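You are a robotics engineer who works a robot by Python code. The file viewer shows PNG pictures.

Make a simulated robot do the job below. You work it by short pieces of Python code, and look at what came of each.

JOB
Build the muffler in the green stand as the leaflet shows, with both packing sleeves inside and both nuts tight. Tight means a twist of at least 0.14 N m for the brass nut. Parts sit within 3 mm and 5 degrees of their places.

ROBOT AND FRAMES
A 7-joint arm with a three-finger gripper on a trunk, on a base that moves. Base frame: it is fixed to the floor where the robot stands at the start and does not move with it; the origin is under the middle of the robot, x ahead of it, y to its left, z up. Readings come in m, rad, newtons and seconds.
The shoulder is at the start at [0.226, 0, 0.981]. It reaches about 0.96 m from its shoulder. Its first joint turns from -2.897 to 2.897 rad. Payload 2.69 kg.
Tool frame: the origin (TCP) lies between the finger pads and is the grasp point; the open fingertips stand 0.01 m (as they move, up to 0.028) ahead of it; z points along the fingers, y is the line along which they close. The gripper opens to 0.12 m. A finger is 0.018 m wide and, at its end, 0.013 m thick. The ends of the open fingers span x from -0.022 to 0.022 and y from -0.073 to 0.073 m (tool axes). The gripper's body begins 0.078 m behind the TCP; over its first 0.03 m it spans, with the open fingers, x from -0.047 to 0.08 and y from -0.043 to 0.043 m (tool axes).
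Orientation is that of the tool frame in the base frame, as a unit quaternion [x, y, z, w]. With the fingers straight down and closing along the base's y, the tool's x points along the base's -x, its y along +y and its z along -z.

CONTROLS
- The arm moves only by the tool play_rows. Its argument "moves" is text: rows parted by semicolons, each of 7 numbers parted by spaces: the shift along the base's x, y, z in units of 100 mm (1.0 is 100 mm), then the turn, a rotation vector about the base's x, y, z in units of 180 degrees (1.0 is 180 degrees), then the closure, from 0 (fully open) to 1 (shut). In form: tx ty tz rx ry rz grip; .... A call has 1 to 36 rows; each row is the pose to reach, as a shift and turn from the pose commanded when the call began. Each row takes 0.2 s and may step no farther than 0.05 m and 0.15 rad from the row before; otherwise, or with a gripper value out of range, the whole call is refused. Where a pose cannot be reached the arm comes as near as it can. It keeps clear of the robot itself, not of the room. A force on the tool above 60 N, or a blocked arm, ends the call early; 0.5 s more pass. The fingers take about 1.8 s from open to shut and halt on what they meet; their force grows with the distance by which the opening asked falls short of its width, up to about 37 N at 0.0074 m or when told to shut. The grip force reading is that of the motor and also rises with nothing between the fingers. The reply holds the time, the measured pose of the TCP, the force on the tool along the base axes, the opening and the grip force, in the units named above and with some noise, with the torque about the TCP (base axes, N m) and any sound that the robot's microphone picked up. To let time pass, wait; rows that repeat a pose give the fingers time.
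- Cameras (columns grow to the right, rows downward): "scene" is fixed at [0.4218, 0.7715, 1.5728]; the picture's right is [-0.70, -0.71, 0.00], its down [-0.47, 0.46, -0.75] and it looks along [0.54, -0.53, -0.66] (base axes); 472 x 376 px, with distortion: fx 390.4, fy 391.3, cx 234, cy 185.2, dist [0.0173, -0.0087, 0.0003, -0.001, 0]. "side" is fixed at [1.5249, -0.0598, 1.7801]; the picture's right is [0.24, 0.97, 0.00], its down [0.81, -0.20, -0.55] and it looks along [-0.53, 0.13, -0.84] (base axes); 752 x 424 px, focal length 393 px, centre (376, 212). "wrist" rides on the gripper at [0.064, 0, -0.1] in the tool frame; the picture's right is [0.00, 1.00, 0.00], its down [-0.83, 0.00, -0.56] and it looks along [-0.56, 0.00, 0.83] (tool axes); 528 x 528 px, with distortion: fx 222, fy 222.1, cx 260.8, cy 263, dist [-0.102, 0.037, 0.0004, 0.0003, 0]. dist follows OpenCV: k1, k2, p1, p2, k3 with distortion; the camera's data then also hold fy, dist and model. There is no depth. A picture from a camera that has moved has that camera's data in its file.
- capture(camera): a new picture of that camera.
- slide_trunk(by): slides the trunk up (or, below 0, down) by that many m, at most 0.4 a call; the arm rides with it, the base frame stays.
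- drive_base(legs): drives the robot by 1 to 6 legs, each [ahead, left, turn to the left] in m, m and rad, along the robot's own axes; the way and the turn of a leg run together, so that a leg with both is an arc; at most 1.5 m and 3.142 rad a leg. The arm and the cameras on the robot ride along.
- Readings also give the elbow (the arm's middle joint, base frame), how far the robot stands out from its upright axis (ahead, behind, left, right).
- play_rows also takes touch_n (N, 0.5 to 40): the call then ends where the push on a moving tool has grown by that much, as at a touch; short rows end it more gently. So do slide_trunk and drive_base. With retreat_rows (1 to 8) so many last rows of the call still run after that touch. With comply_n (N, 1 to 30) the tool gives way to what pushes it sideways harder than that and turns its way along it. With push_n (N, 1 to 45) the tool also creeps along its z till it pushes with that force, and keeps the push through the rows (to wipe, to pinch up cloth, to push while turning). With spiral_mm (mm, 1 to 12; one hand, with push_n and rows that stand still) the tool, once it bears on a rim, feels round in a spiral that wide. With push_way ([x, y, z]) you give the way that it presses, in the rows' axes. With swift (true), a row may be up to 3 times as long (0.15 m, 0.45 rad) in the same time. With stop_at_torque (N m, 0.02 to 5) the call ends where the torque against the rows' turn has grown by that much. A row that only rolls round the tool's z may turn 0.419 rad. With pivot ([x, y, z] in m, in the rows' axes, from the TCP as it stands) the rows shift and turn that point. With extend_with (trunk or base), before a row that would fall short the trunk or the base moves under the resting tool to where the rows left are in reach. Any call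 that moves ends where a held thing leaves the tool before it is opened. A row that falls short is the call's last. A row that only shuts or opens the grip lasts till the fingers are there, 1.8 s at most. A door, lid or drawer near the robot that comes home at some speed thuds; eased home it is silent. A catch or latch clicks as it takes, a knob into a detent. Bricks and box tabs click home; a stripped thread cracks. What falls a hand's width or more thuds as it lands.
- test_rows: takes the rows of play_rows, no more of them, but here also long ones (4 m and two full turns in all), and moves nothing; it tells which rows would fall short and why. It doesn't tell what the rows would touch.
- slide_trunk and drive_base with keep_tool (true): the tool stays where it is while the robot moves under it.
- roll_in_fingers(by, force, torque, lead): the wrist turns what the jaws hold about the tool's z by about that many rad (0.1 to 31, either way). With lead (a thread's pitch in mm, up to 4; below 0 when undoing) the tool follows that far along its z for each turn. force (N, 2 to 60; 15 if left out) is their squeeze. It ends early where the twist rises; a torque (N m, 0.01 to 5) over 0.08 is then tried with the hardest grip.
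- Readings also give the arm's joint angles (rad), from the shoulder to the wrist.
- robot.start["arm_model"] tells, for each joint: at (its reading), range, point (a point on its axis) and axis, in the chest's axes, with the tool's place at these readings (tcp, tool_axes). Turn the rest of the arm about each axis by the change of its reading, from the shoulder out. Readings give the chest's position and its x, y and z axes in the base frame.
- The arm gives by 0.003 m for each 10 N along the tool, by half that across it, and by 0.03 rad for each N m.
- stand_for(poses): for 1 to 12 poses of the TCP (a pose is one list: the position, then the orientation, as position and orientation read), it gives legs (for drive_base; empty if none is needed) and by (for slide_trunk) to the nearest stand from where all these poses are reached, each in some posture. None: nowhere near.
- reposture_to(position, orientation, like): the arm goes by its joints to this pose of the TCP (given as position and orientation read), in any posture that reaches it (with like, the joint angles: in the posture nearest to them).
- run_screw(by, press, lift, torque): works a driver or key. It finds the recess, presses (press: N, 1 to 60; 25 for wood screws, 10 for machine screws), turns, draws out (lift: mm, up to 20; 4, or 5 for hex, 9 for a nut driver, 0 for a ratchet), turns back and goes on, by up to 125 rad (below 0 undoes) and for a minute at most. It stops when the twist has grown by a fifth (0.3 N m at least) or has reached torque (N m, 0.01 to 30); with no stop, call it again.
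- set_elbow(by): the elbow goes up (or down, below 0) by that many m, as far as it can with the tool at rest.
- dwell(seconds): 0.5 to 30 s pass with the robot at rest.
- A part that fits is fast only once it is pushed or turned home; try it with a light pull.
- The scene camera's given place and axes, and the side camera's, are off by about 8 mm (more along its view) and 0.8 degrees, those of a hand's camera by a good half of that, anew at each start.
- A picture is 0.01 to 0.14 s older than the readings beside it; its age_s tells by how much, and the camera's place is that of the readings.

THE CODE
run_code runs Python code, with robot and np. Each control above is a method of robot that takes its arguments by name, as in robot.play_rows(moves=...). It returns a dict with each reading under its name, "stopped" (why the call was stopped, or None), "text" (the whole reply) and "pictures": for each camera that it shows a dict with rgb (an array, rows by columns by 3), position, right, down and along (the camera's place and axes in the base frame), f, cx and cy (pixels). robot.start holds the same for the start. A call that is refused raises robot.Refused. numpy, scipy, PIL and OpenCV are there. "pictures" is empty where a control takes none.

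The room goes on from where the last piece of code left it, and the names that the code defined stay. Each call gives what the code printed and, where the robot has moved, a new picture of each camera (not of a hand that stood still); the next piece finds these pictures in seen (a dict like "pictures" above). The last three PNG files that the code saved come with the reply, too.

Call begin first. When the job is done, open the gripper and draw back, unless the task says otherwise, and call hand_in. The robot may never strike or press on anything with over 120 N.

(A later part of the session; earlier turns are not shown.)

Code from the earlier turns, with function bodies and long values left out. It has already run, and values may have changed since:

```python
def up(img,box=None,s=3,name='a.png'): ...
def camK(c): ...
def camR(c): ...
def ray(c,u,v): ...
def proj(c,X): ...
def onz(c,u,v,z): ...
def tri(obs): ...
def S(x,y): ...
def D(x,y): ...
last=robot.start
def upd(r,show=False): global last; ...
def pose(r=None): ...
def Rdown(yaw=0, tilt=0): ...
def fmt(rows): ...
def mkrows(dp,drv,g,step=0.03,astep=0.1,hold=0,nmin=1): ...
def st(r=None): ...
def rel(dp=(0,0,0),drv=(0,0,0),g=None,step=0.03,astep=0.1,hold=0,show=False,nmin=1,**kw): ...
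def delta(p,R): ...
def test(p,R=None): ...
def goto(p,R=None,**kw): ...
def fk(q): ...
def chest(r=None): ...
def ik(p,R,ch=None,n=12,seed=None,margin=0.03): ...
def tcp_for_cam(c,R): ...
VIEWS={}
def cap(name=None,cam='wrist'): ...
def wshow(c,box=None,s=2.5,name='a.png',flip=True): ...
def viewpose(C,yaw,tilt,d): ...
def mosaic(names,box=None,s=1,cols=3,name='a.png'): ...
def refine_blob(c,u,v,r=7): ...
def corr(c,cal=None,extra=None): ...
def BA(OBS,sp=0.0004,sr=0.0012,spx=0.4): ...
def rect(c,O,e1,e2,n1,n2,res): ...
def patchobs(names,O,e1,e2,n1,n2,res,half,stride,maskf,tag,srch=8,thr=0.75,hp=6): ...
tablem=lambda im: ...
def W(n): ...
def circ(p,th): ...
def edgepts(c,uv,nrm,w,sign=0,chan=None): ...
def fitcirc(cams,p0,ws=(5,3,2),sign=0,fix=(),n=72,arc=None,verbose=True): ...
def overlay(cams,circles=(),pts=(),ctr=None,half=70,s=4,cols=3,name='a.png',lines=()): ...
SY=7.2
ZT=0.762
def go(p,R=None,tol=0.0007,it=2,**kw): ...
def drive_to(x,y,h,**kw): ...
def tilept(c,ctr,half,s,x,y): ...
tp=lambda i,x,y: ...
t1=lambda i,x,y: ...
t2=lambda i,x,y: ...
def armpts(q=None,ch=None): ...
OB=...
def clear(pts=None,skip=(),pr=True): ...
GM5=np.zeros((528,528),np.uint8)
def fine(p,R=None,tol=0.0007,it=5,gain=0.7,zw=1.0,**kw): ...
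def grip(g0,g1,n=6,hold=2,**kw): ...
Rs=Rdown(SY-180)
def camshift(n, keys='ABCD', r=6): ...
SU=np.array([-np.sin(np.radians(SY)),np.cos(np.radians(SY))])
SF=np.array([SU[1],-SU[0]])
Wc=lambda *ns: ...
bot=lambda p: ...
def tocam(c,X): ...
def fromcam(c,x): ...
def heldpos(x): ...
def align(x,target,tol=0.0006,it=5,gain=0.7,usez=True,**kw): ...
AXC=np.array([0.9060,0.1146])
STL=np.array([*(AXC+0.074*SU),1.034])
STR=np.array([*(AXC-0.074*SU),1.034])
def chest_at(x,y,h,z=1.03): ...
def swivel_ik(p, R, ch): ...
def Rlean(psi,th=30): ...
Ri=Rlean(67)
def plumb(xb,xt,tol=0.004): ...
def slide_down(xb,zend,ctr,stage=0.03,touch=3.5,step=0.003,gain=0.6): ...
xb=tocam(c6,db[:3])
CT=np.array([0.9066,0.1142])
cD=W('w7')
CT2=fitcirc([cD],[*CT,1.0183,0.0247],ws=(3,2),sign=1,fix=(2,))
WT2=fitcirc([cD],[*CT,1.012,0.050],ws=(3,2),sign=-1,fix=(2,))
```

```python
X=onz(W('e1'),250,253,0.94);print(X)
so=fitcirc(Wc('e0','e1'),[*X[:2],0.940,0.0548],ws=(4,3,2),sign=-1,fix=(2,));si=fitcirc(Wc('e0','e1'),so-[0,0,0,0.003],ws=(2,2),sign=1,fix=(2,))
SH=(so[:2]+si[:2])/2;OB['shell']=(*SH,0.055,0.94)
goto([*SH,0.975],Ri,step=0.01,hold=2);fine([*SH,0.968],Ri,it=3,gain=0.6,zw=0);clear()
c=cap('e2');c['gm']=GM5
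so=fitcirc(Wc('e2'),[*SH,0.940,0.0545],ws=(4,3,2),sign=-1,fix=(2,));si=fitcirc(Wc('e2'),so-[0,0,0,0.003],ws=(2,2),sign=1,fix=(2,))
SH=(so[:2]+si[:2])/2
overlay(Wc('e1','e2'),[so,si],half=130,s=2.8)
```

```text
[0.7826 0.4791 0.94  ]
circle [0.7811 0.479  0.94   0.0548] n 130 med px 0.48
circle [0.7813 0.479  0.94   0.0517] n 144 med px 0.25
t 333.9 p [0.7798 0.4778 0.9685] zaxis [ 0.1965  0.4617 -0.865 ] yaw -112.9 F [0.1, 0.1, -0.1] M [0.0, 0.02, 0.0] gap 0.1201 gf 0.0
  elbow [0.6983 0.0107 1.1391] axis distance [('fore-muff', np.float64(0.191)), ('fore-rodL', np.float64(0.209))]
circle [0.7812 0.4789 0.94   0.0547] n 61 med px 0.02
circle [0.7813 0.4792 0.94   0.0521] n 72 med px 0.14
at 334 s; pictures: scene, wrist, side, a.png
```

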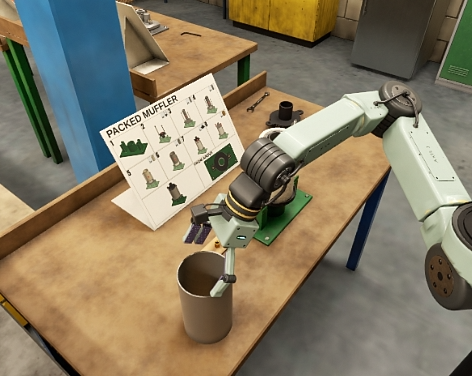

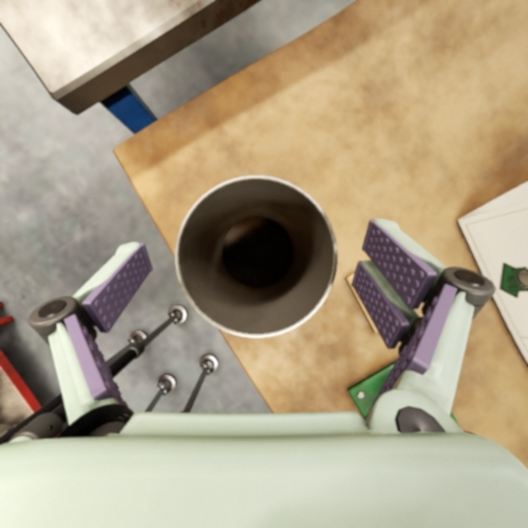

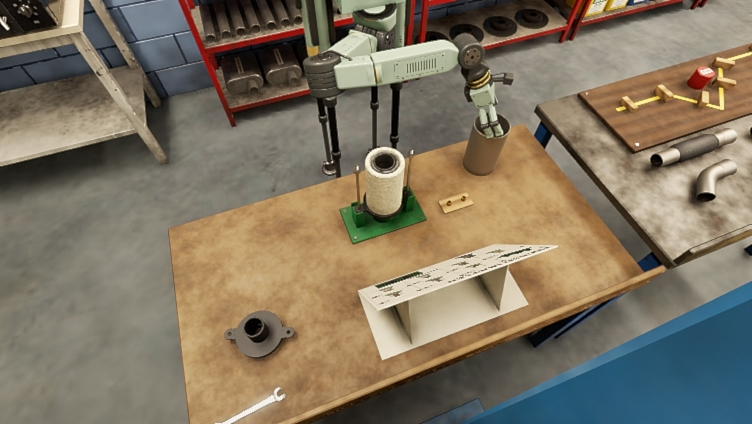

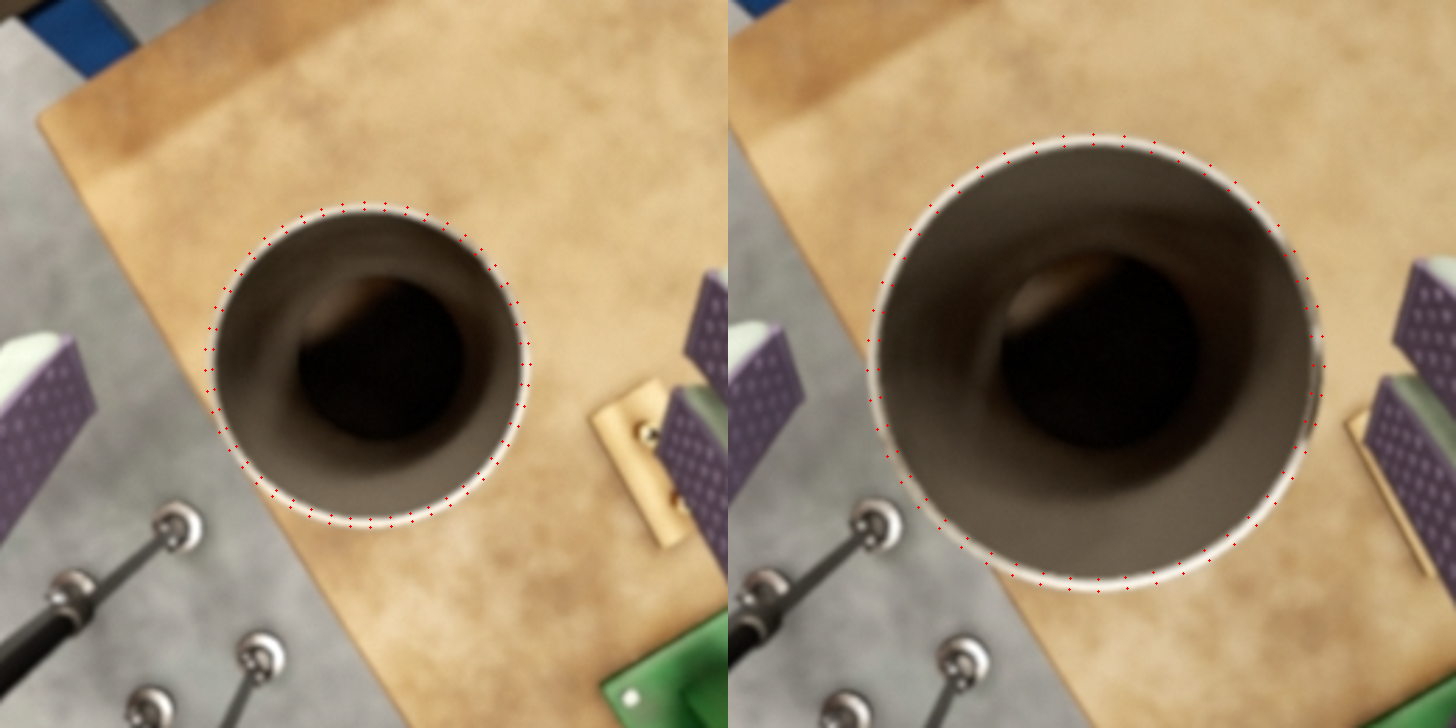

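```python
r=goto([*SH,0.919],Ri,step=0.004,touch_n=2);st();clear()
if not r['stopped']:
    fine([*SH,0.919],Ri,it=2,gain=0.6,tol=0.0012,touch_n=2)
    grip(0,0.07,n=1,hold=1);grip(0.07,0.2,n=3,hold=2);grip(0.2,1.0,n=1,hold=1)
    zg=pose()[0][2]
    rel((0,0,0.03),step=0.006,hold=3);st()
    c=cap('e3');c['gm']=GM5
    c6=W('e3');zb=ZT+pose()[0][2]-zg
    db=fitcirc([c6],[*pose()[0][:2],zb,0.0525],ws=(4,3,2),sign=0,fix=(2,))
    dt=fitcirc([c6],[*pose()[0][:2],zb+0.178,0.0523],ws=(4,3,2),sign=1,fix=(2,))
    overlay([c6],[db,dt],half=140,s=3.5)
```

```text
t 336.9 p [0.7816 0.4802 0.9195] zaxis [ 0.191   0.4566 -0.8689] yaw -112.8 F [-0.2, 0.1, -0.6] M [0.02, -0.04, -0.01] gap 0.1201 gf 0.1
  elbow [0.706  0.0127 1.1207] axis distance [('fore-muff', np.float64(0.169)), ('fore-rodL', np.float64(0.187))]
t 337.7 p [0.7806 0.4792 0.9188] zaxis [ 0.1906  0.4633 -0.8655] yaw -112.8 F [0.1, -0.7, 0.6] M [-0.05, -0.03, -0.04] gap 0.1201 gf 0.0
t 338.5 p [0.7806 0.4792 0.9188] zaxis [ 0.1906  0.4633 -0.8655] yaw -112.8 F [-0.2, 0.2, 0.4] M [0.02, 0.01, 0.01] gap 0.112 gf 0.1
t 340.1 p [0.7807 0.479  0.9189] zaxis [ 0.1917  0.4618 -0.866 ] yaw -112.7 F [0.0, 0.2, 0.0] M [0.13, 0.1, 0.0] gap 0.1085 gf 36.5
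t 340.7 p [0.7808 0.479  0.9189] zaxis [ 0.1917  0.4618 -0.866 ] yaw -112.7 F [-0.8, 1.0, 0.0] M [0.05, 0.09, 0.09] gap 0.1085 gf 36.1
t 342.4 p [0.781  0.4789 0.9494] zaxis [ 0.1917  0.4618 -0.866 ] yaw -112.7 F [0.0, 0.1, -5.9] M [-0.03, 0.0, 0.03] gap 0.1085 gf 36.0
circle [0.7807 0.4778 0.7925 0.0522] n 72 med px 0.01
circle [0.7813 0.4781 0.9705 0.052 ] n 72 med px 0.27
at 342 s; pictures: scene, wrist, side, a.png
```

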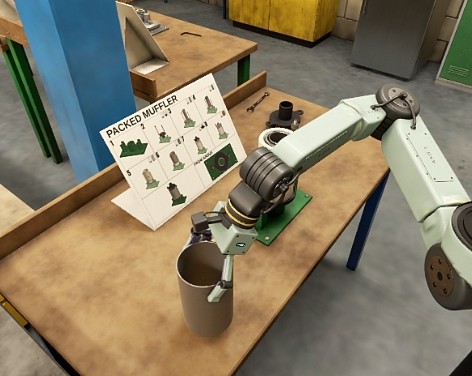

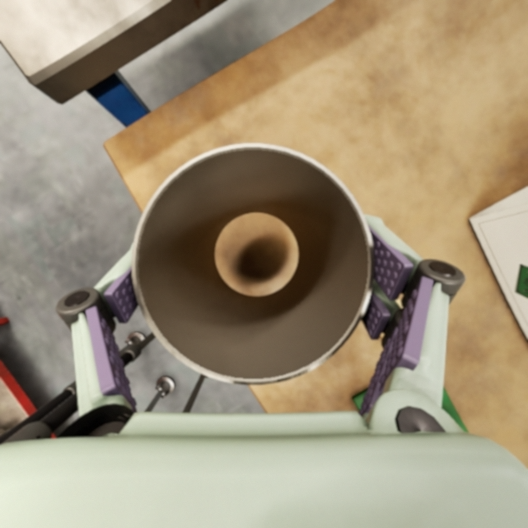

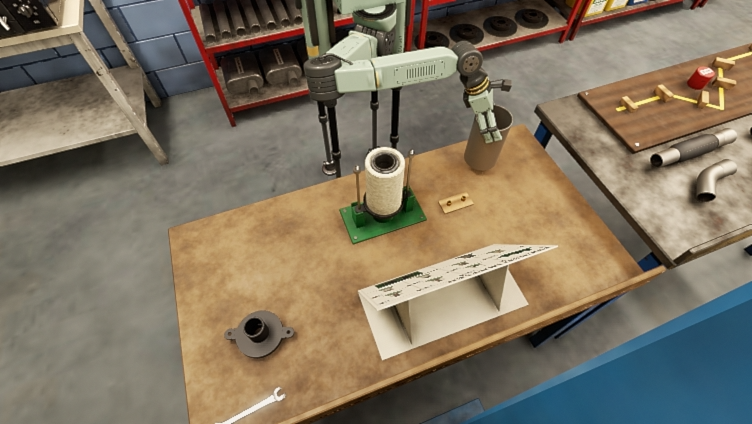

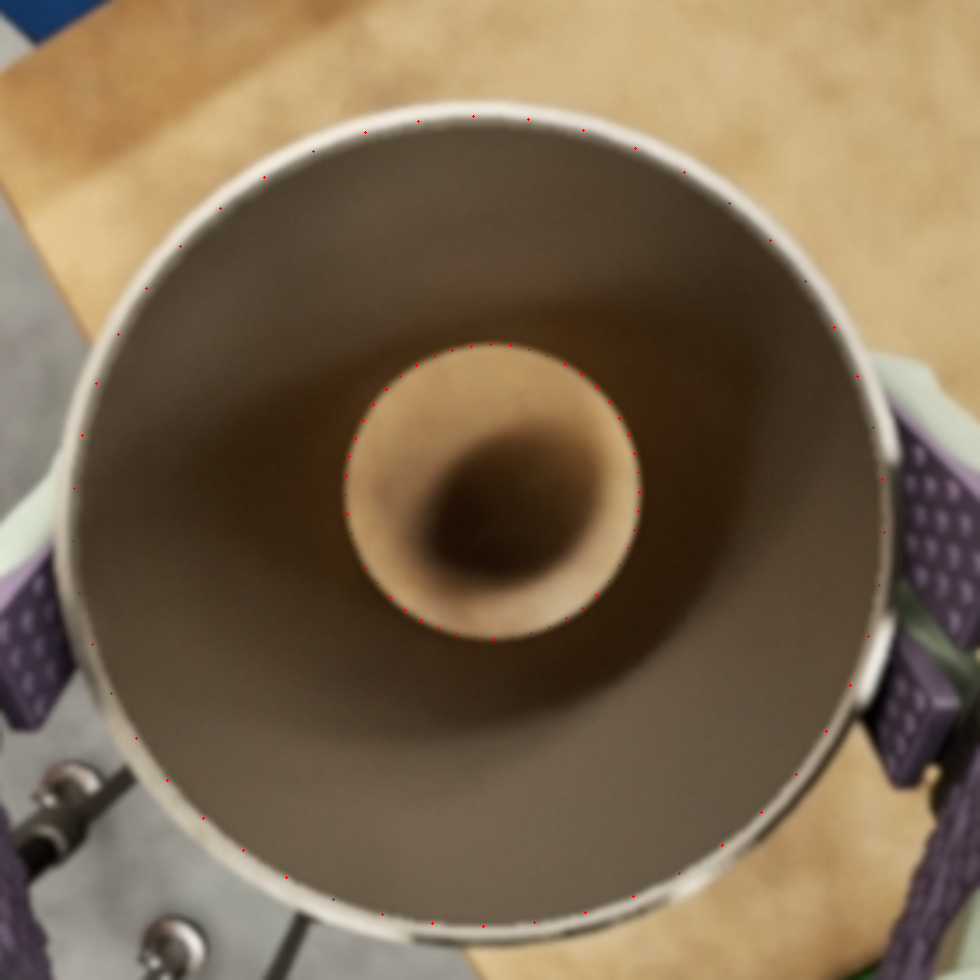

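```python
xb=tocam(c6,db[:3]);xt=tocam(c6,dt[:3]);del OB['shell']
test([0.82,0.42,1.21],Ri)
goto([0.80,0.45,1.10],Ri,step=0.015);goto([0.85,0.38,1.21],Ri,step=0.015,hold=1);st();clear();print(heldpos(xb))
test([*AXC,1.21],Ri)
print(swivel_ik([*AXC,1.21],Ri,chest()),swivel_ik([*AXC,0.998],Ri,chest()))
```

```text
every row is in reach
t 348.4 p [0.8515 0.3797 1.2107] zaxis [ 0.1949  0.4612 -0.8656] yaw -112.8 F [-1.2, 0.5, -5.7] M [0.0, 0.0, -0.01] gap 0.1085 gf 36.1
  elbow [0.6698 0.0132 1.1985] axis distance [('fore-muff', np.float64(0.268)), ('upper-muff', np.float64(0.269))]
[0.8505 0.3796 1.0538]
every row is in reach
(np.float64(0.1305106698586349), array([ 0.5889, -0.0699,  1.1864])) (np.float64(0.46898625329638843), array([ 0.5487, -0.1274,  1.0743]))
at 348 s; pictures: scene, wrist, side
```

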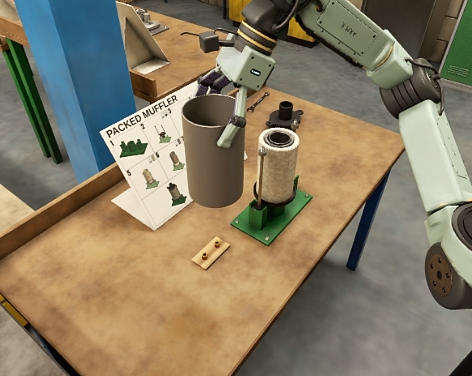

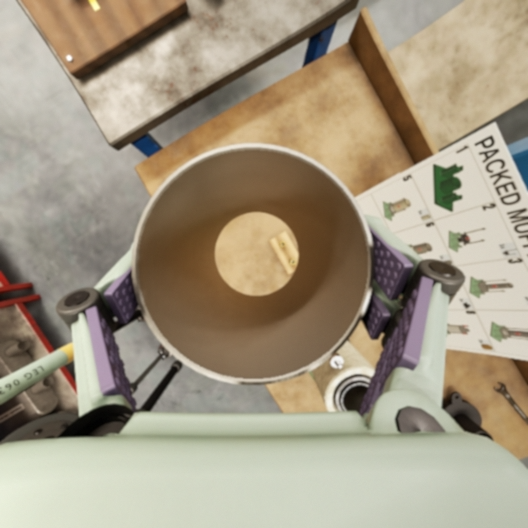

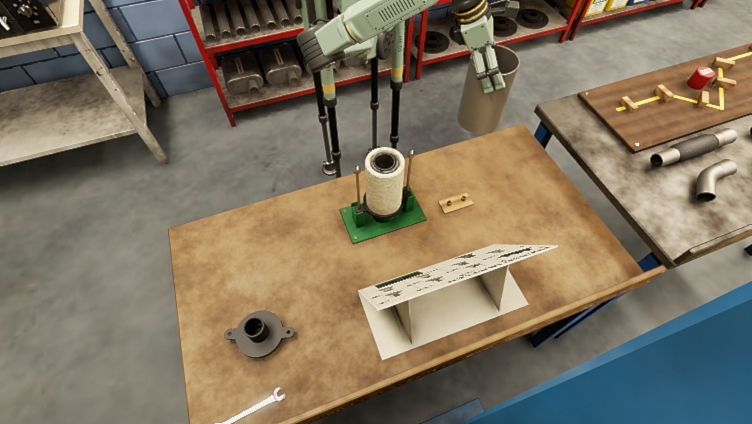

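```python
goto([*AXC,1.21],Ri,step=0.015,hold=2);st();clear()
c=cap('e4');c['gm']=GM5;c6=W('e4')
db=fitcirc([c6],[*fromcam(c6,xb),0.0522],ws=(2,2),sign=0,fix=(2,));dt=fitcirc([c6],[*fromcam(c6,xt),0.052],ws=(3,2),sign=1,fix=(2,))
print(db[:3]-fromcam(c6,xb),dt[:3]-fromcam(c6,xt))
plumb(xb,xt)
WT=np.array([0.9063,0.1155])
align(xb,[*WT,1.026])
VIEWS['e5']=VIEWS['tmp'];c=W('e5');print(fromcam(c,xb),fromcam(c,xt))
wt=fitcirc([c],[*WT,1.012,0.05],ws=(2,2),sign=-1,fix=(2,))
overlay([c],[np.array([*fromcam(c,xb),0.0522]),wt],half=55,s=9)
```

```text
t 352.7 p [0.9039 0.1147 1.2102] zaxis [ 0.1987  0.4598 -0.8655] yaw -113.1 F [-0.3, 0.2, -5.6] M [0.01, 0.0, 0.01] gap 0.1085 gf 35.9
  elbow [ 0.6083 -0.0685  1.1622] axis distance [('fore-muff', np.float64(0.309)), ('fore-rodR', np.float64(0.311))]
circle [0.9035 0.1149 1.0524 0.052 ] n 70 med px 0.01
circle [0.9039 0.1146 1.2304 0.052 ] n 72 med px 0.27
[0.0003 0.0004 0.    ] [-0.  0.  0.]
axis [0.0044 0.0006 1.    ]
align err [-0.0002 -0.0004 -0.0005] its 3
t 356.0 p [0.9063 0.1169 1.1823] zaxis [ 0.1961  0.4604 -0.8658] yaw -113.2 F [0.5, -0.4, -5.6] M [0.02, 0.01, 0.01] gap 0.1085 gf 36.0
[0.9065 0.1159 1.0265] [0.9072 0.1164 1.2045]
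circle [0.9066 0.1152 1.012  0.0547] n 63 med px 0.16
at 356 s; pictures: scene, wrist, side, a.png
```

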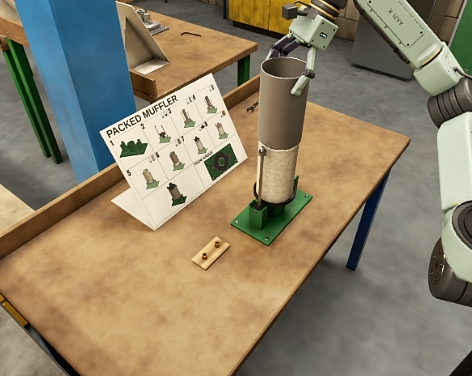

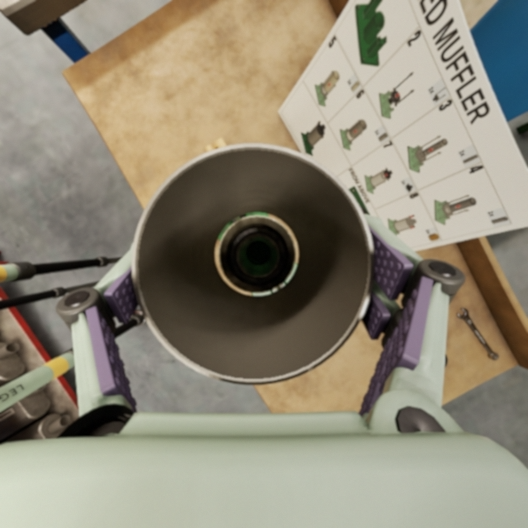

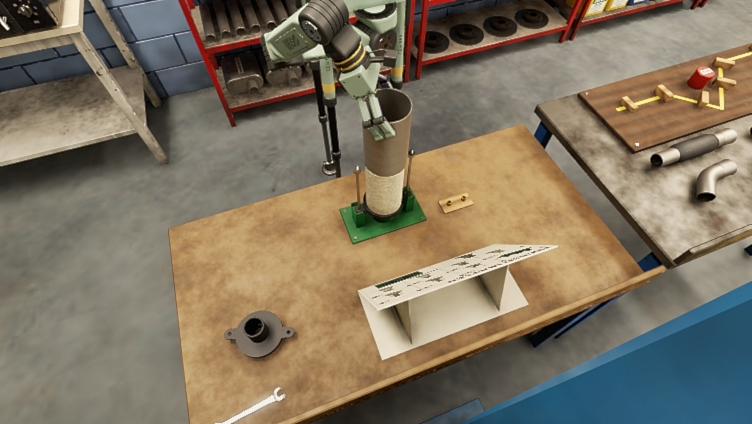

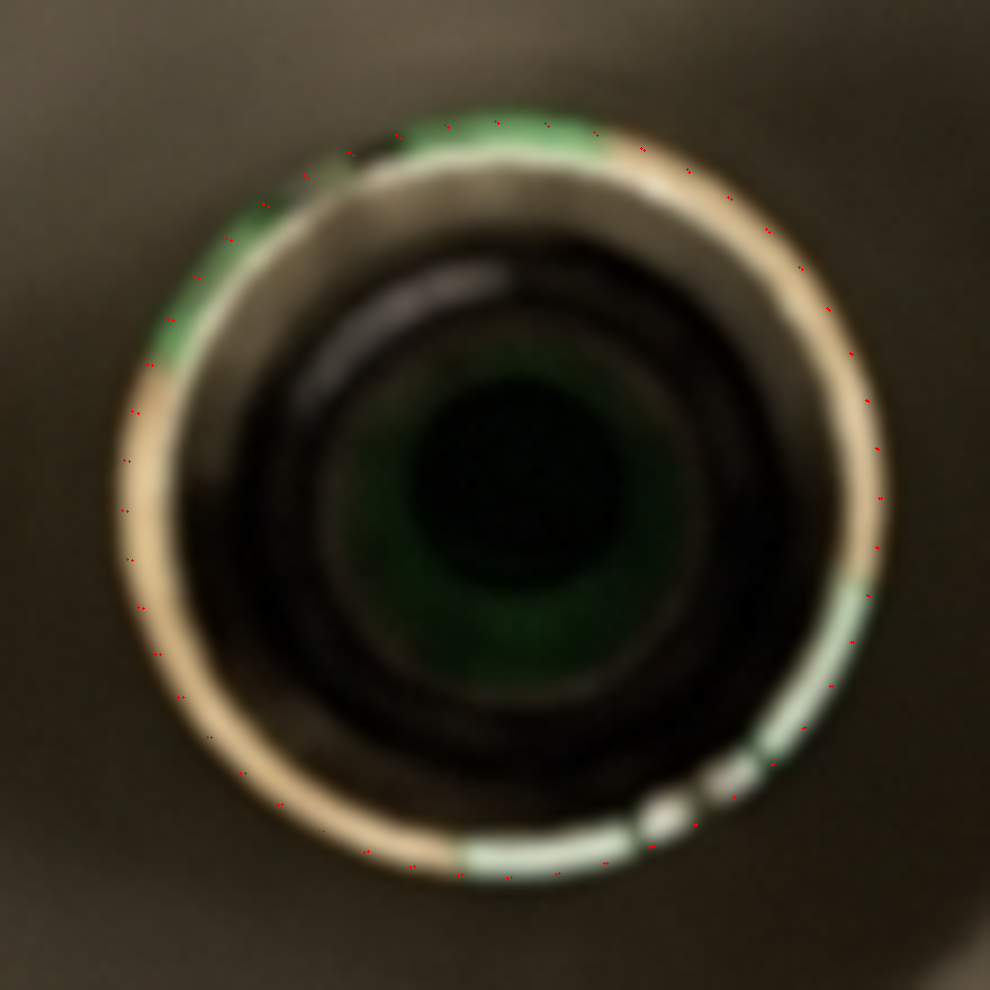

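```python
slide_down(xb,0.96,[0.9070,0.1153],stage=0.025)
if not last['stopped']: slide_down(xb,0.858,[0.9063,0.1147])
```

```text
[0.9066 0.1145 1.    ] t 358.2 p [0.9067 0.1157 1.1571] zaxis [ 0.1961  0.4604 -0.8658] yaw -113.2 F [0.3, 0.4, -5.0] M [-0.02, -0.04, -0.01] gap 0.1085 gf 36.1
[0.9067 0.1135 0.9752] t 360.4 p [0.9076 0.1159 1.1325] zaxis [ 0.1987  0.4598 -0.8655] yaw -113.1 F [-0.2, -0.2, -6.5] M [-0.02, -0.02, 0.01] gap 0.1085 gf 36.3
[0.9072 0.116  0.9618] t 362.0 p [0.9059 0.1169 1.119 ] zaxis [ 0.1987  0.4598 -0.8655] yaw -113.1 F [-0.7, -0.5, -5.9] M [0.0, -0.01, 0.0] gap 0.1085 gf 36.6
[0.9059 0.1151 0.9589] t 362.7 p [0.9055 0.1164 1.1155] zaxis [ 0.1961  0.4604 -0.8658] yaw -113.2 F [0.6, 0.1, -6.8] M [0.04, 0.02, 0.0] gap 0.1085 gf 35.9
  elbow [ 0.5866 -0.1032  1.1121] axis distance [('fore-rodR', np.float64(0.264)), ('fore-muff', np.float64(0.27))]
[0.907  0.1156 0.927 ] t 365.2 p [0.907  0.1162 1.0844] zaxis [ 0.1978  0.4586 -0.8664] yaw -113.3 F [-0.1, -0.1, -6.8] M [-0.02, 0.01, -0.01] gap 0.1085 gf 36.1
[0.9061 0.114  0.8991] t 367.8 p [0.9062 0.1155 1.0564] zaxis [ 0.1987  0.4598 -0.8655] yaw -113.1 F [-0.3, 0.5, -6.3] M [0.0, -0.02, 0.0] gap 0.1085 gf 35.5
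[0.907  0.1161 0.8698] t 370.4 p [0.9056 0.1167 1.0262] zaxis [ 0.1961  0.4604 -0.8658] yaw -113.2 F [1.1, -0.2, -6.4] M [-0.01, 0.03, 0.0] gap 0.1085 gf 36.1
[0.9054 0.1159 0.8574] t 371.7 p [0.9058 0.1157 1.0146] zaxis [ 0.1961  0.4604 -0.8658] yaw -113.2 F [-0.3, 0.1, -6.0] M [-0.02, 0.01, -0.02] gap 0.1085 gf 35.9
  elbow [ 0.5685 -0.1222  1.0485] axis distance [('fore-rodR', np.float64(0.188)), ('fore-muff', np.float64(0.2))]
at 372 s; pictures: scene, wrist, side
```

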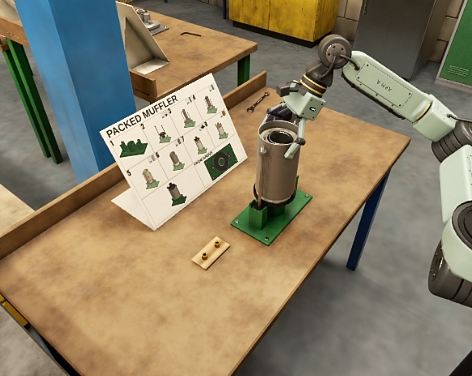

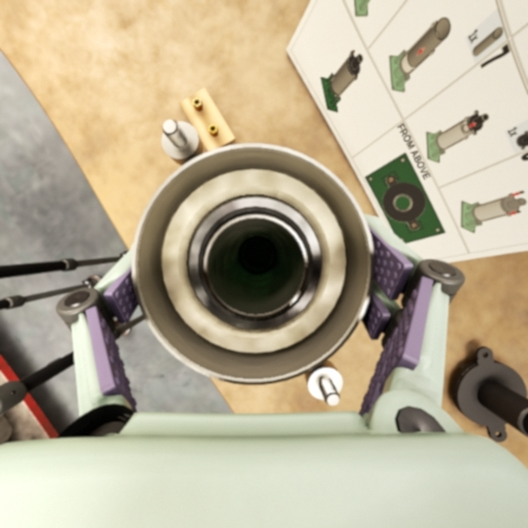

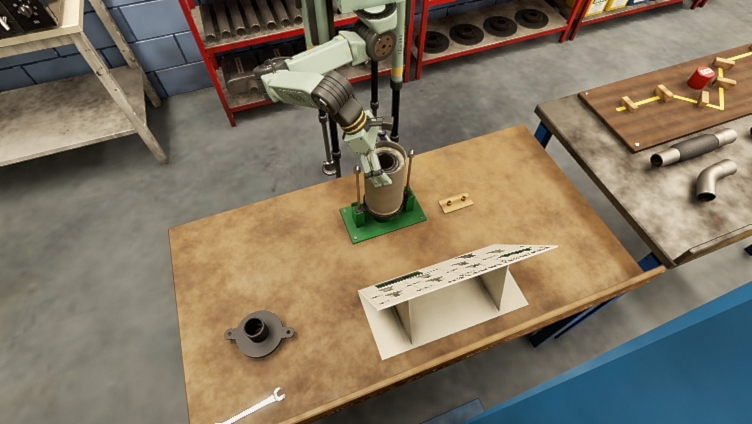

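```python
align(xb,[0.9061,0.1145,0.855],tol=0.0007,it=3)
slide_down(xb,0.834,[0.9061,0.1145],stage=0.025,step=0.002,touch=4)
c=cap('e6')
up(robot.capture(camera='scene')['pictures']['scene']['rgb'],(225,70,345,240),7,'b.png')
```

```text
align err [ 0.0008 -0.0004  0.0001] its 3
t 374.2 p [0.9057 0.1149 1.0109] zaxis [ 0.1961  0.4604 -0.8658] yaw -113.2 F [-0.3, -0.2, -5.9] M [-0.03, 0.03, 0.01] gap 0.1085 gf 36.4
STOPPED: stopped in row 8: the force on the tool changed by as much as was asked; the commanded pose now lies on the row's line, as far along as the tool got
[0.9063 0.1137 0.8429] t 376.3 p [0.9059 0.1153 0.9981] zaxis [ 0.1987  0.4598 -0.8655] yaw -113.1 F [0.4, -0.5, -5.1] M [0.02, 0.0, -0.02] gap 0.1085 gf 36.0
  elbow [ 0.5663 -0.1234  1.0395] axis distance [('fore-rodR', np.float64(0.174)), ('fore-muff', np.float64(0.187))]
at 376 s; pictures: scene, wrist, side, b.png
```

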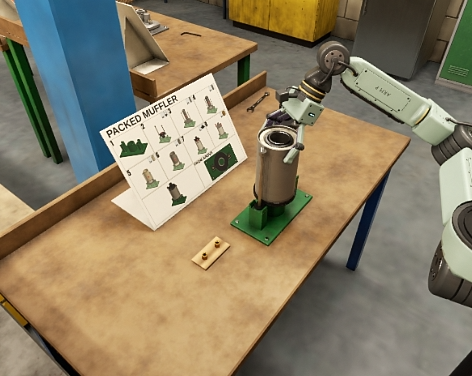

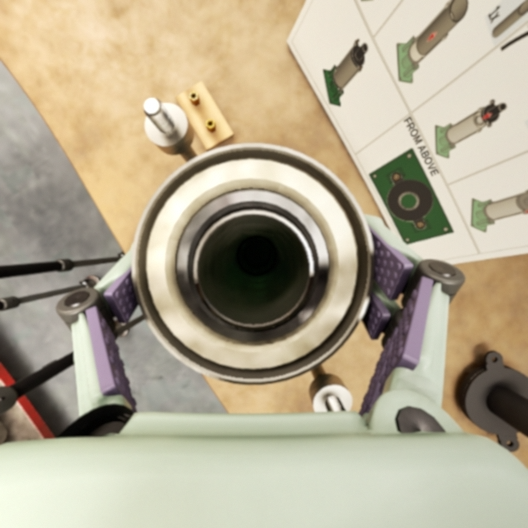

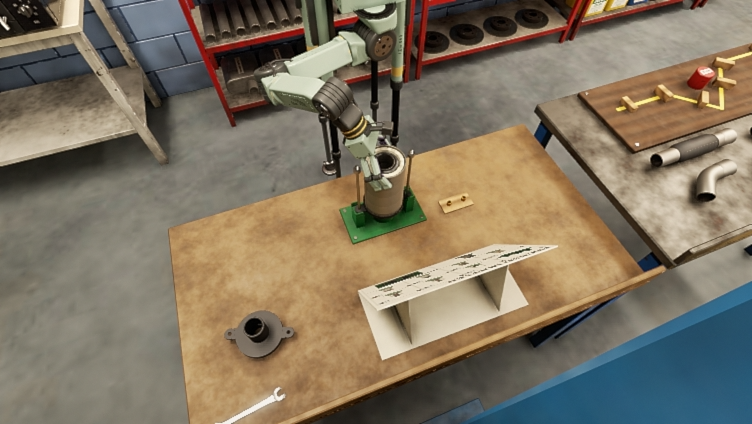

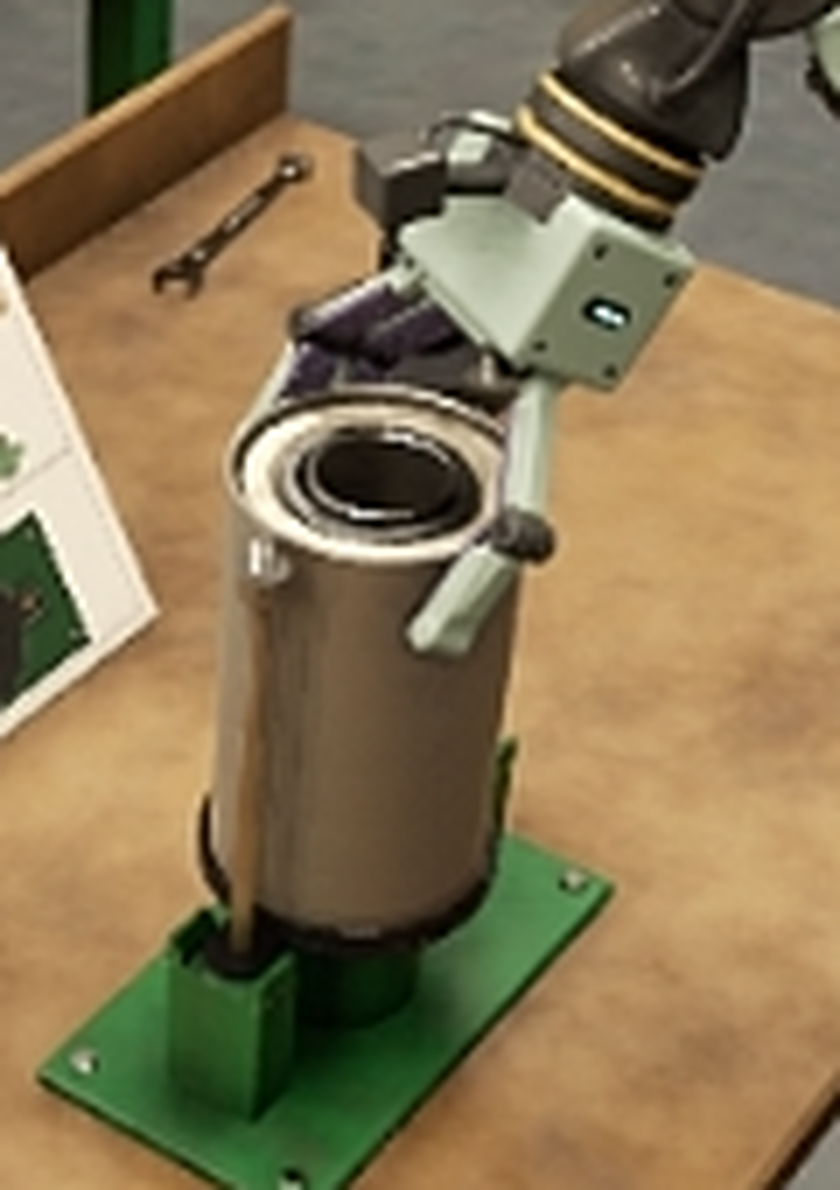

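```python
rel((0,0,-0.003),hold=3,nmin=2);st();print(heldpos(xb))
grip(0.16,0.0,n=4)
r=rel((0,0,0.08),step=0.006,touch_n=3);st()
rel((0,0,0.01),hold=2);cap('f0')
goto([*(AXC+0.06*SF),1.09],Rs,hold=2);st();cap('f1')
goto([*(AXC+0.055*SU),1.09],Rdown(SY-90),hold=2);st();cap('f2')
goto([*(AXC-0.05*SF),1.09],Rdown(SY),hold=2);st();cap('f3');print(last['joint angles'])
cf=Wc('f0','f1','f2','f3')
ct=fitcirc(cf,[*AXC,1.0183,0.0247],ws=(3,2,2),sign=1)
sht=fitcirc(cf,[*AXC,1.019,0.0547],ws=(3,2,2),sign=-1)
overlay(cf,[ct,sht],pts=[STL,STR],half=130,s=2.7,cols=2)
```

```text
t 377.4 p [0.9059 0.1154 0.9995] zaxis [ 0.2005  0.4579 -0.8661] yaw -113.3 F [-1.6, 0.5, -1.2] M [0.0, -0.05, -0.01] gap 0.1085 gf 36.3
[0.9056 0.1149 0.8411]
t 379.6 p [0.9061 0.1155 0.9991] zaxis [ 0.1976  0.4613 -0.865 ] yaw -113.1 F [0.4, -0.9, 0.5] M [0.0, 0.0, -0.02] gap 0.1198 gf 0.0
t 383.8 p [0.906  0.1139 1.0772] zaxis [ 0.199   0.4626 -0.8639] yaw -113.1 F [-0.7, 0.4, -0.4] M [0.01, 0.01, -0.03] gap 0.1198 gf 0.0
t 387.4 p [0.9661 0.1212 1.0909] zaxis [-0.002  -0.0001 -1.    ] yaw -172.7 F [0.3, -0.9, 0.1] M [0.02, -0.04, 0.03] gap 0.1198 gf 0.1
t 391.2 p [0.8997 0.1674 1.0886] zaxis [-0.0002  0.0028 -1.    ] yaw -82.8 F [-0.5, -0.8, -0.3] M [0.01, 0.0, 0.0] gap 0.1198 gf 0.1
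t 394.9 p [0.8568 0.1112 1.0898] zaxis [ 0.0019  0.0021 -1.    ] yaw 7.1 F [0.5, -0.1, 0.1] M [0.03, 0.0, 0.03] gap 0.1198 gf 0.0
[1.241, 1.941, -1.114, 1.651, -1.131, 1.958, -2.56]
circle [0.9076 0.1143 1.0192 0.0242] n 246 med px 0.50
circle [0.9069 0.1155 1.0216 0.0546] n 203 med px 0.28
at 395 s; pictures: scene, wrist, side, a.png
```

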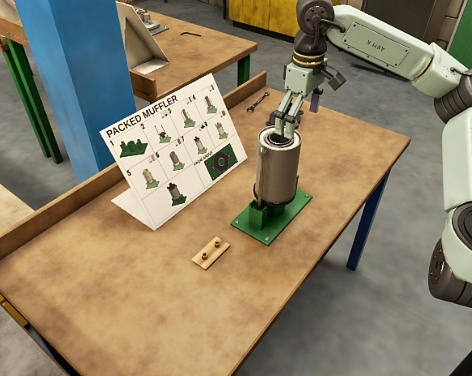

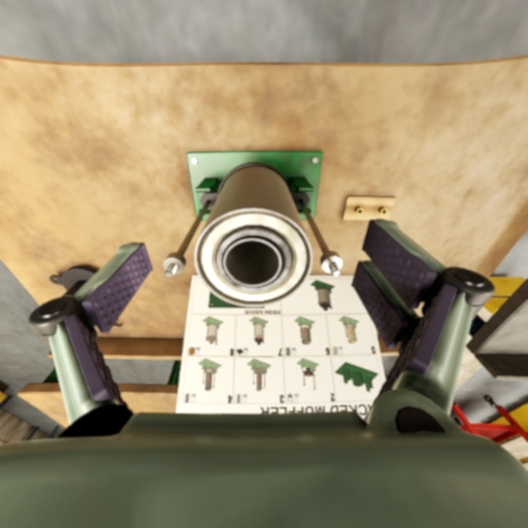

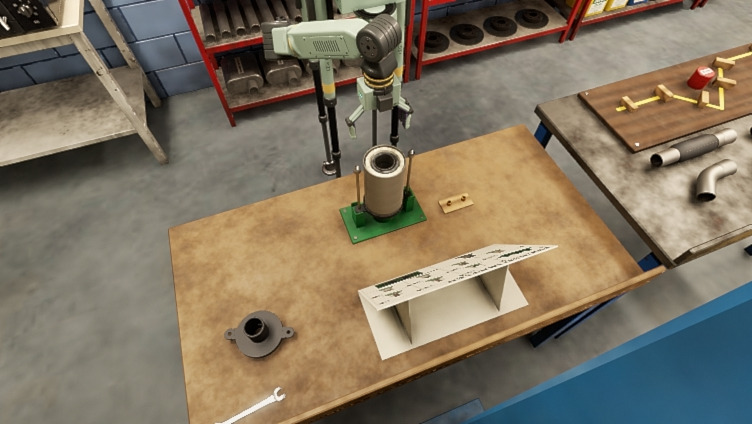

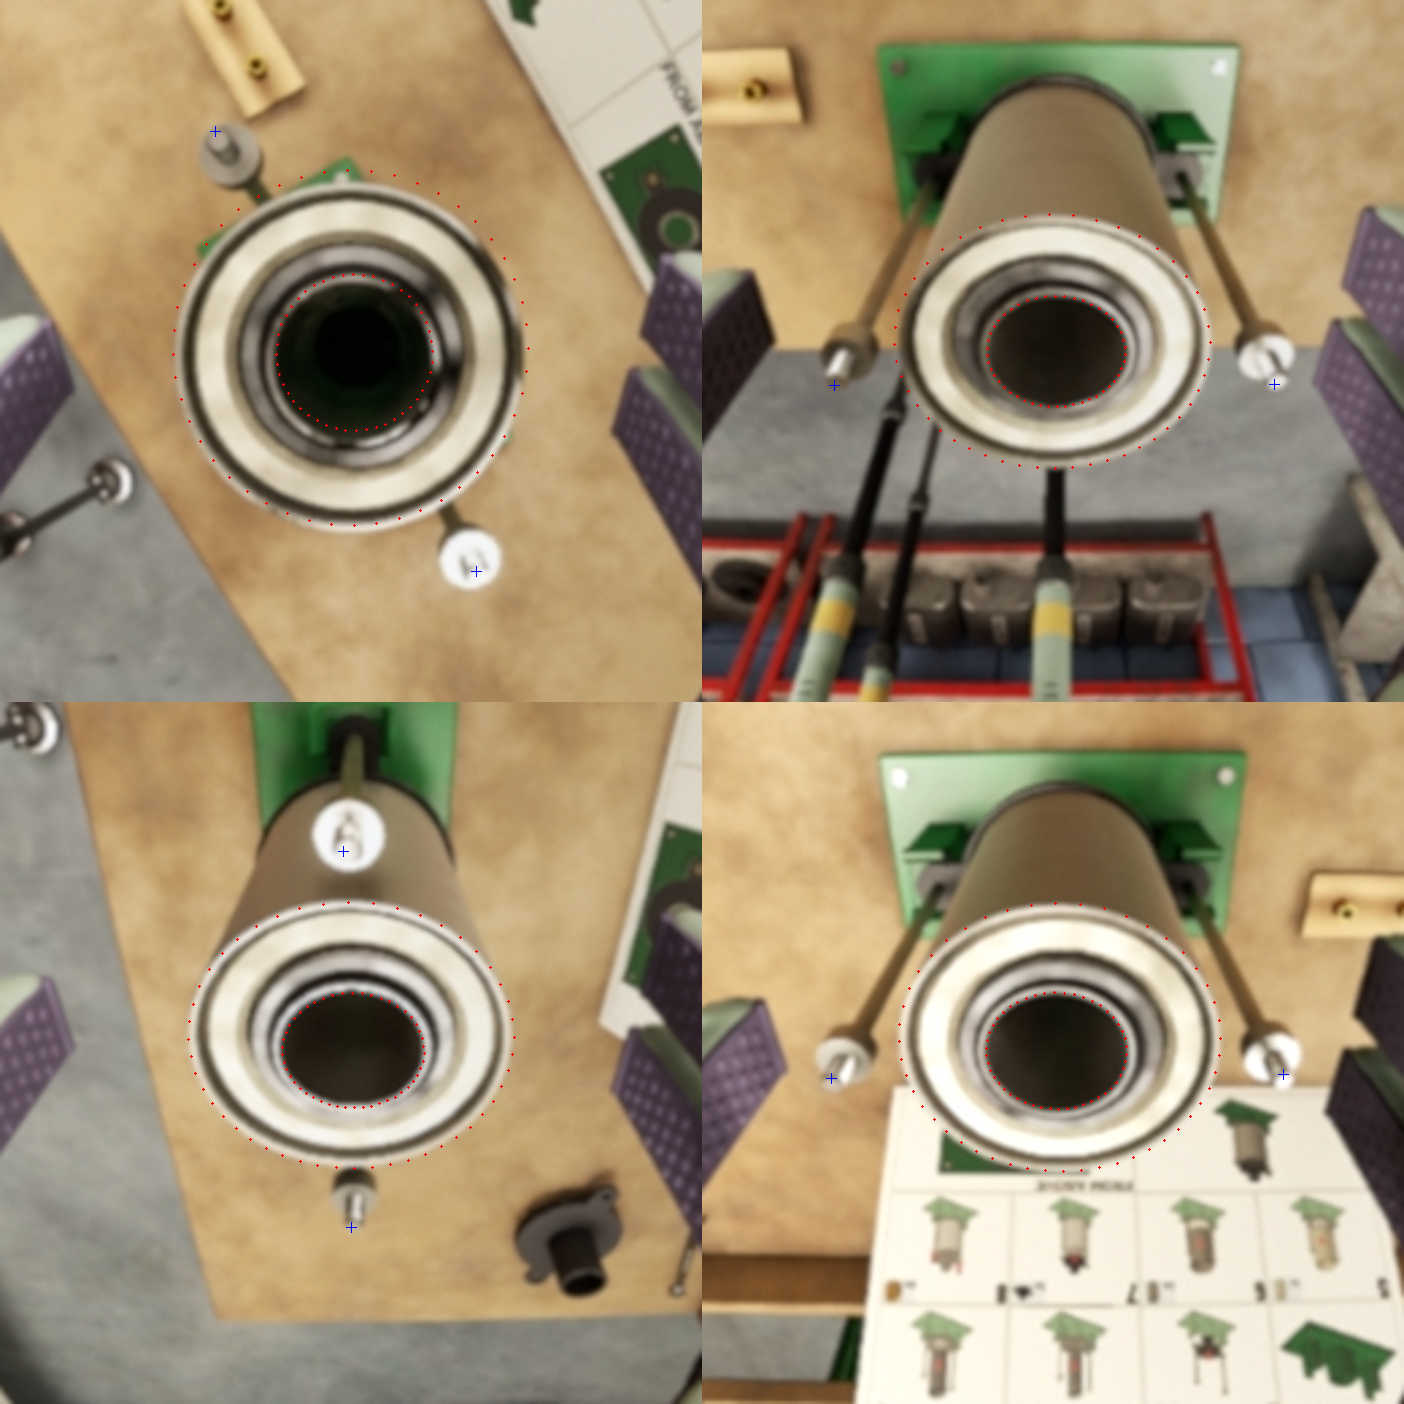

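```python
overlay(cf,[],pts=[STL],ctr=STL,half=22,s=9,cols=4,name='sl.png')
overlay(cf,[],pts=[STR],ctr=STR,half=22,s=9,cols=4,name='sr.png')
for n,k in (('f1','CD'),('f3','AB')): camshift(n,k,5)
for c in cf: print(fitcirc([c],[*sht[:2],1.020,0.0547],ws=(3,2),sign=-1,fix=(2,),verbose=False),fitcirc([c],[*ct[:2],1.019,0.0247],ws=(3,2),sign=1,fix=(2,),verbose=False))
```

```text
screw offsets [[0.0013, 0.0003], [0.0015, 0.0001]]
screw offsets [[0.0002, -0.0006], [0.0003, -0.0013]]
[0.9053 0.1129 1.02   0.0545] [0.906  0.112  1.019  0.0244]
[0.9056 0.115  1.02   0.0552] [0.9076 0.1138 1.019  0.0242]
[0.9065 0.1148 1.02   0.0549] [0.9071 0.1151 1.019  0.0241]
[0.9085 0.1156 1.02   0.0553] [0.9083 0.1145 1.019  0.0245]
at 395 s; pictures: sl.png, sr.png
```

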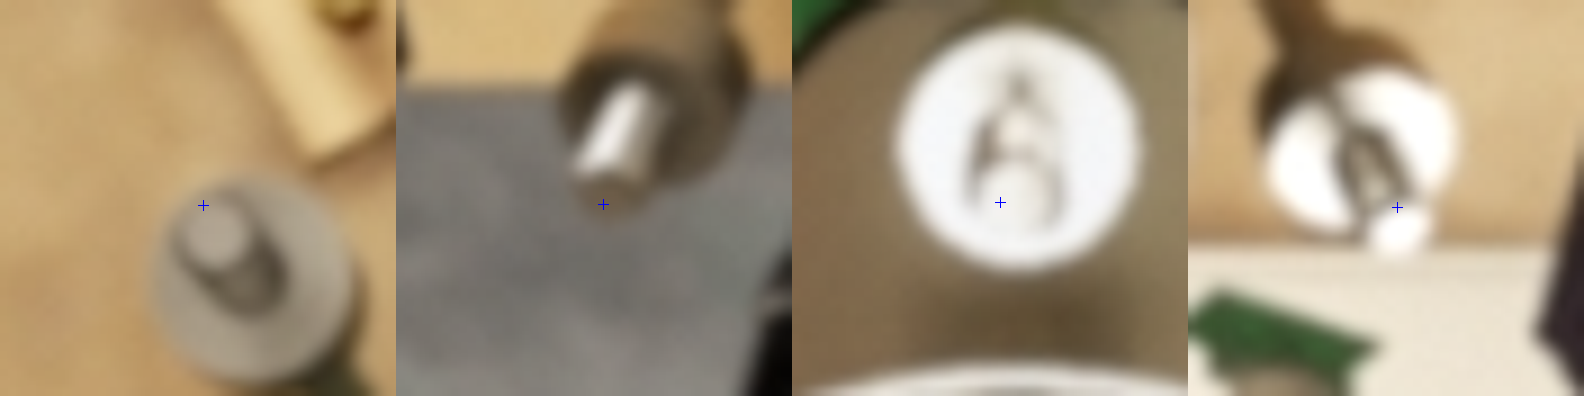

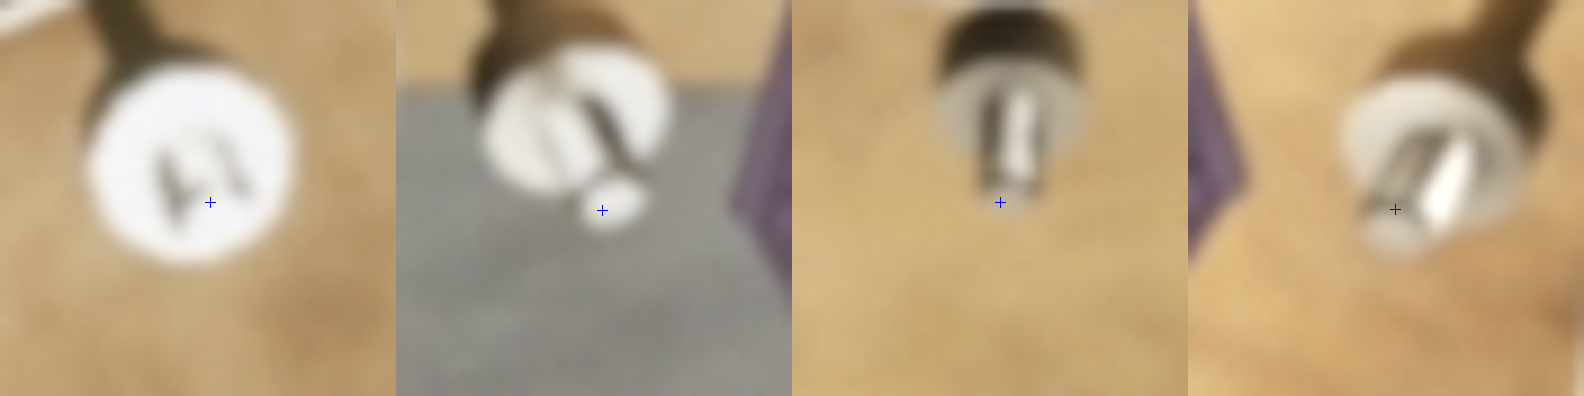

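```python
tl=lambda i,x,y:tilept(cf[i],STL,22,9,x,y);tr=lambda i,x,y:tilept(cf[i],STR,22,9,x,y)
SL,er=tri([tl(1,611,199),tl(2,1018,200),tl(3,1400,229)]);print(SL,er)
SR,er=tri([tr(1,612,203),tr(2,1010,205),tr(3,1396,232)]);print(SR,er)
CL,er=tri([tl(1,637,122),tl(2,1018,147),tl(3,1361,155)]);print(CL,er)
CR,er=tri([tr(1,577,119),tr(2,1010,113),tr(3,1434,153)]);print(CR,er)
d=SL-SR;print(np.linalg.norm(d),np.degrees(np.arctan2(d[1],d[0]))-90,(SL+SR)/2,(CL+CR)/2)
goto([0.90,0.11,1.11],Rdown(-60));st();clear()
drive_to(0.38,-0.28,0.12);st();clear()
TC=np.array([1.19,-0.272])
cap('t0')
goto([1.12,-0.275,0.98],Rdown(-10),hold=2);st();clear();cap('t1')
goto([1.19,-0.21,0.96],Rdown(-90),hold=2);st();clear();cap('t2')
goto([1.21,-0.272,0.96],Rdown(-190),hold=2);st();clear();cap('t3')
mosaic(['t0','t1','t2','t3'],cols=2,s=1.3)
```

```text
[0.8981 0.188  1.0347] [0.0010844368235592274, 0.0005938903619369078, 0.0007185721215678038]
[0.9169 0.0413 1.0348] [0.0003066028653163334, 0.0006080430775664583, 0.0004470821274479677]
[0.8981 0.1884 1.022 ] [0.0003869019503081843, 0.0007150146297339347, 0.0005770545925289863]
[0.9169 0.041  1.0209] [0.0002574850526607444, 0.0008476251668057818, 0.0006758415435361617]
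0.1478924072945607 7.294720542456659 [0.9075 0.1147 1.0348] [0.9075 0.1147 1.0214]
t 397.8 p [0.8997 0.1111 1.1101] zaxis [-0.0015  0.0055 -1.    ] yaw -60.0 F [0.0, -0.4, 0.5] M [0.02, 0.0, -0.02] gap 0.1198 gf 0.1
  elbow [ 0.5988 -0.0444  1.2177] axis distance [('fore-muff', np.float64(0.287)), ('fore-rodR', np.float64(0.288))]
base [0.3811, -0.2836, 0.125] [0.78, 0.306, 0.306, 0.344]
t 402.1 p [ 1.0932 -0.3505  1.11  ] zaxis [-0.0007  0.0027 -1.    ] yaw -59.3 F [0.4, 0.5, 0.4] M [0.02, -0.01, 0.0] gap 0.1198 gf 0.1
  elbow [ 0.7936 -0.5071  1.218 ] axis distance [('upper-rodR', np.float64(0.419)), ('upper-muff', np.float64(0.422))]
t 404.5 p [ 1.1216 -0.2754  0.9797] zaxis [-0.006   0.0005 -1.    ] yaw -10.2 F [0.2, 0.4, -0.1] M [-0.03, 0.02, 0.01] gap 0.1198 gf 0.1
  elbow [ 0.8531 -0.5029  1.1376] axis distance [('fore-topcap', np.float64(0.352)), ('fore-leaf', np.float64(0.372))]
t 407.8 p [ 1.1909 -0.2109  0.9599] zaxis [ 0.0042 -0.0014 -1.    ] yaw -89.8 F [-0.1, 0.6, -0.7] M [0.01, -0.04, 0.02] gap 0.1198 gf 0.1
  elbow [ 0.9036 -0.4278  1.154 ] axis distance [('fore-leaf', np.float64(0.288)), ('fore-topcap', np.float64(0.331))]
t 411.9 p [ 1.2087 -0.2705  0.961 ] zaxis [-0.0038  0.0023 -1.    ] yaw 169.8 F [0.5, 0.4, 1.1] M [-0.01, 0.0, 0.03] gap 0.1198 gf 0.1
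  elbow [ 0.8913 -0.4422  1.1622] axis distance [('fore-leaf', np.float64(0.333)), ('fore-topcap', np.float64(0.336))]
at 412 s; pictures: scene, wrist, side, a.png
```

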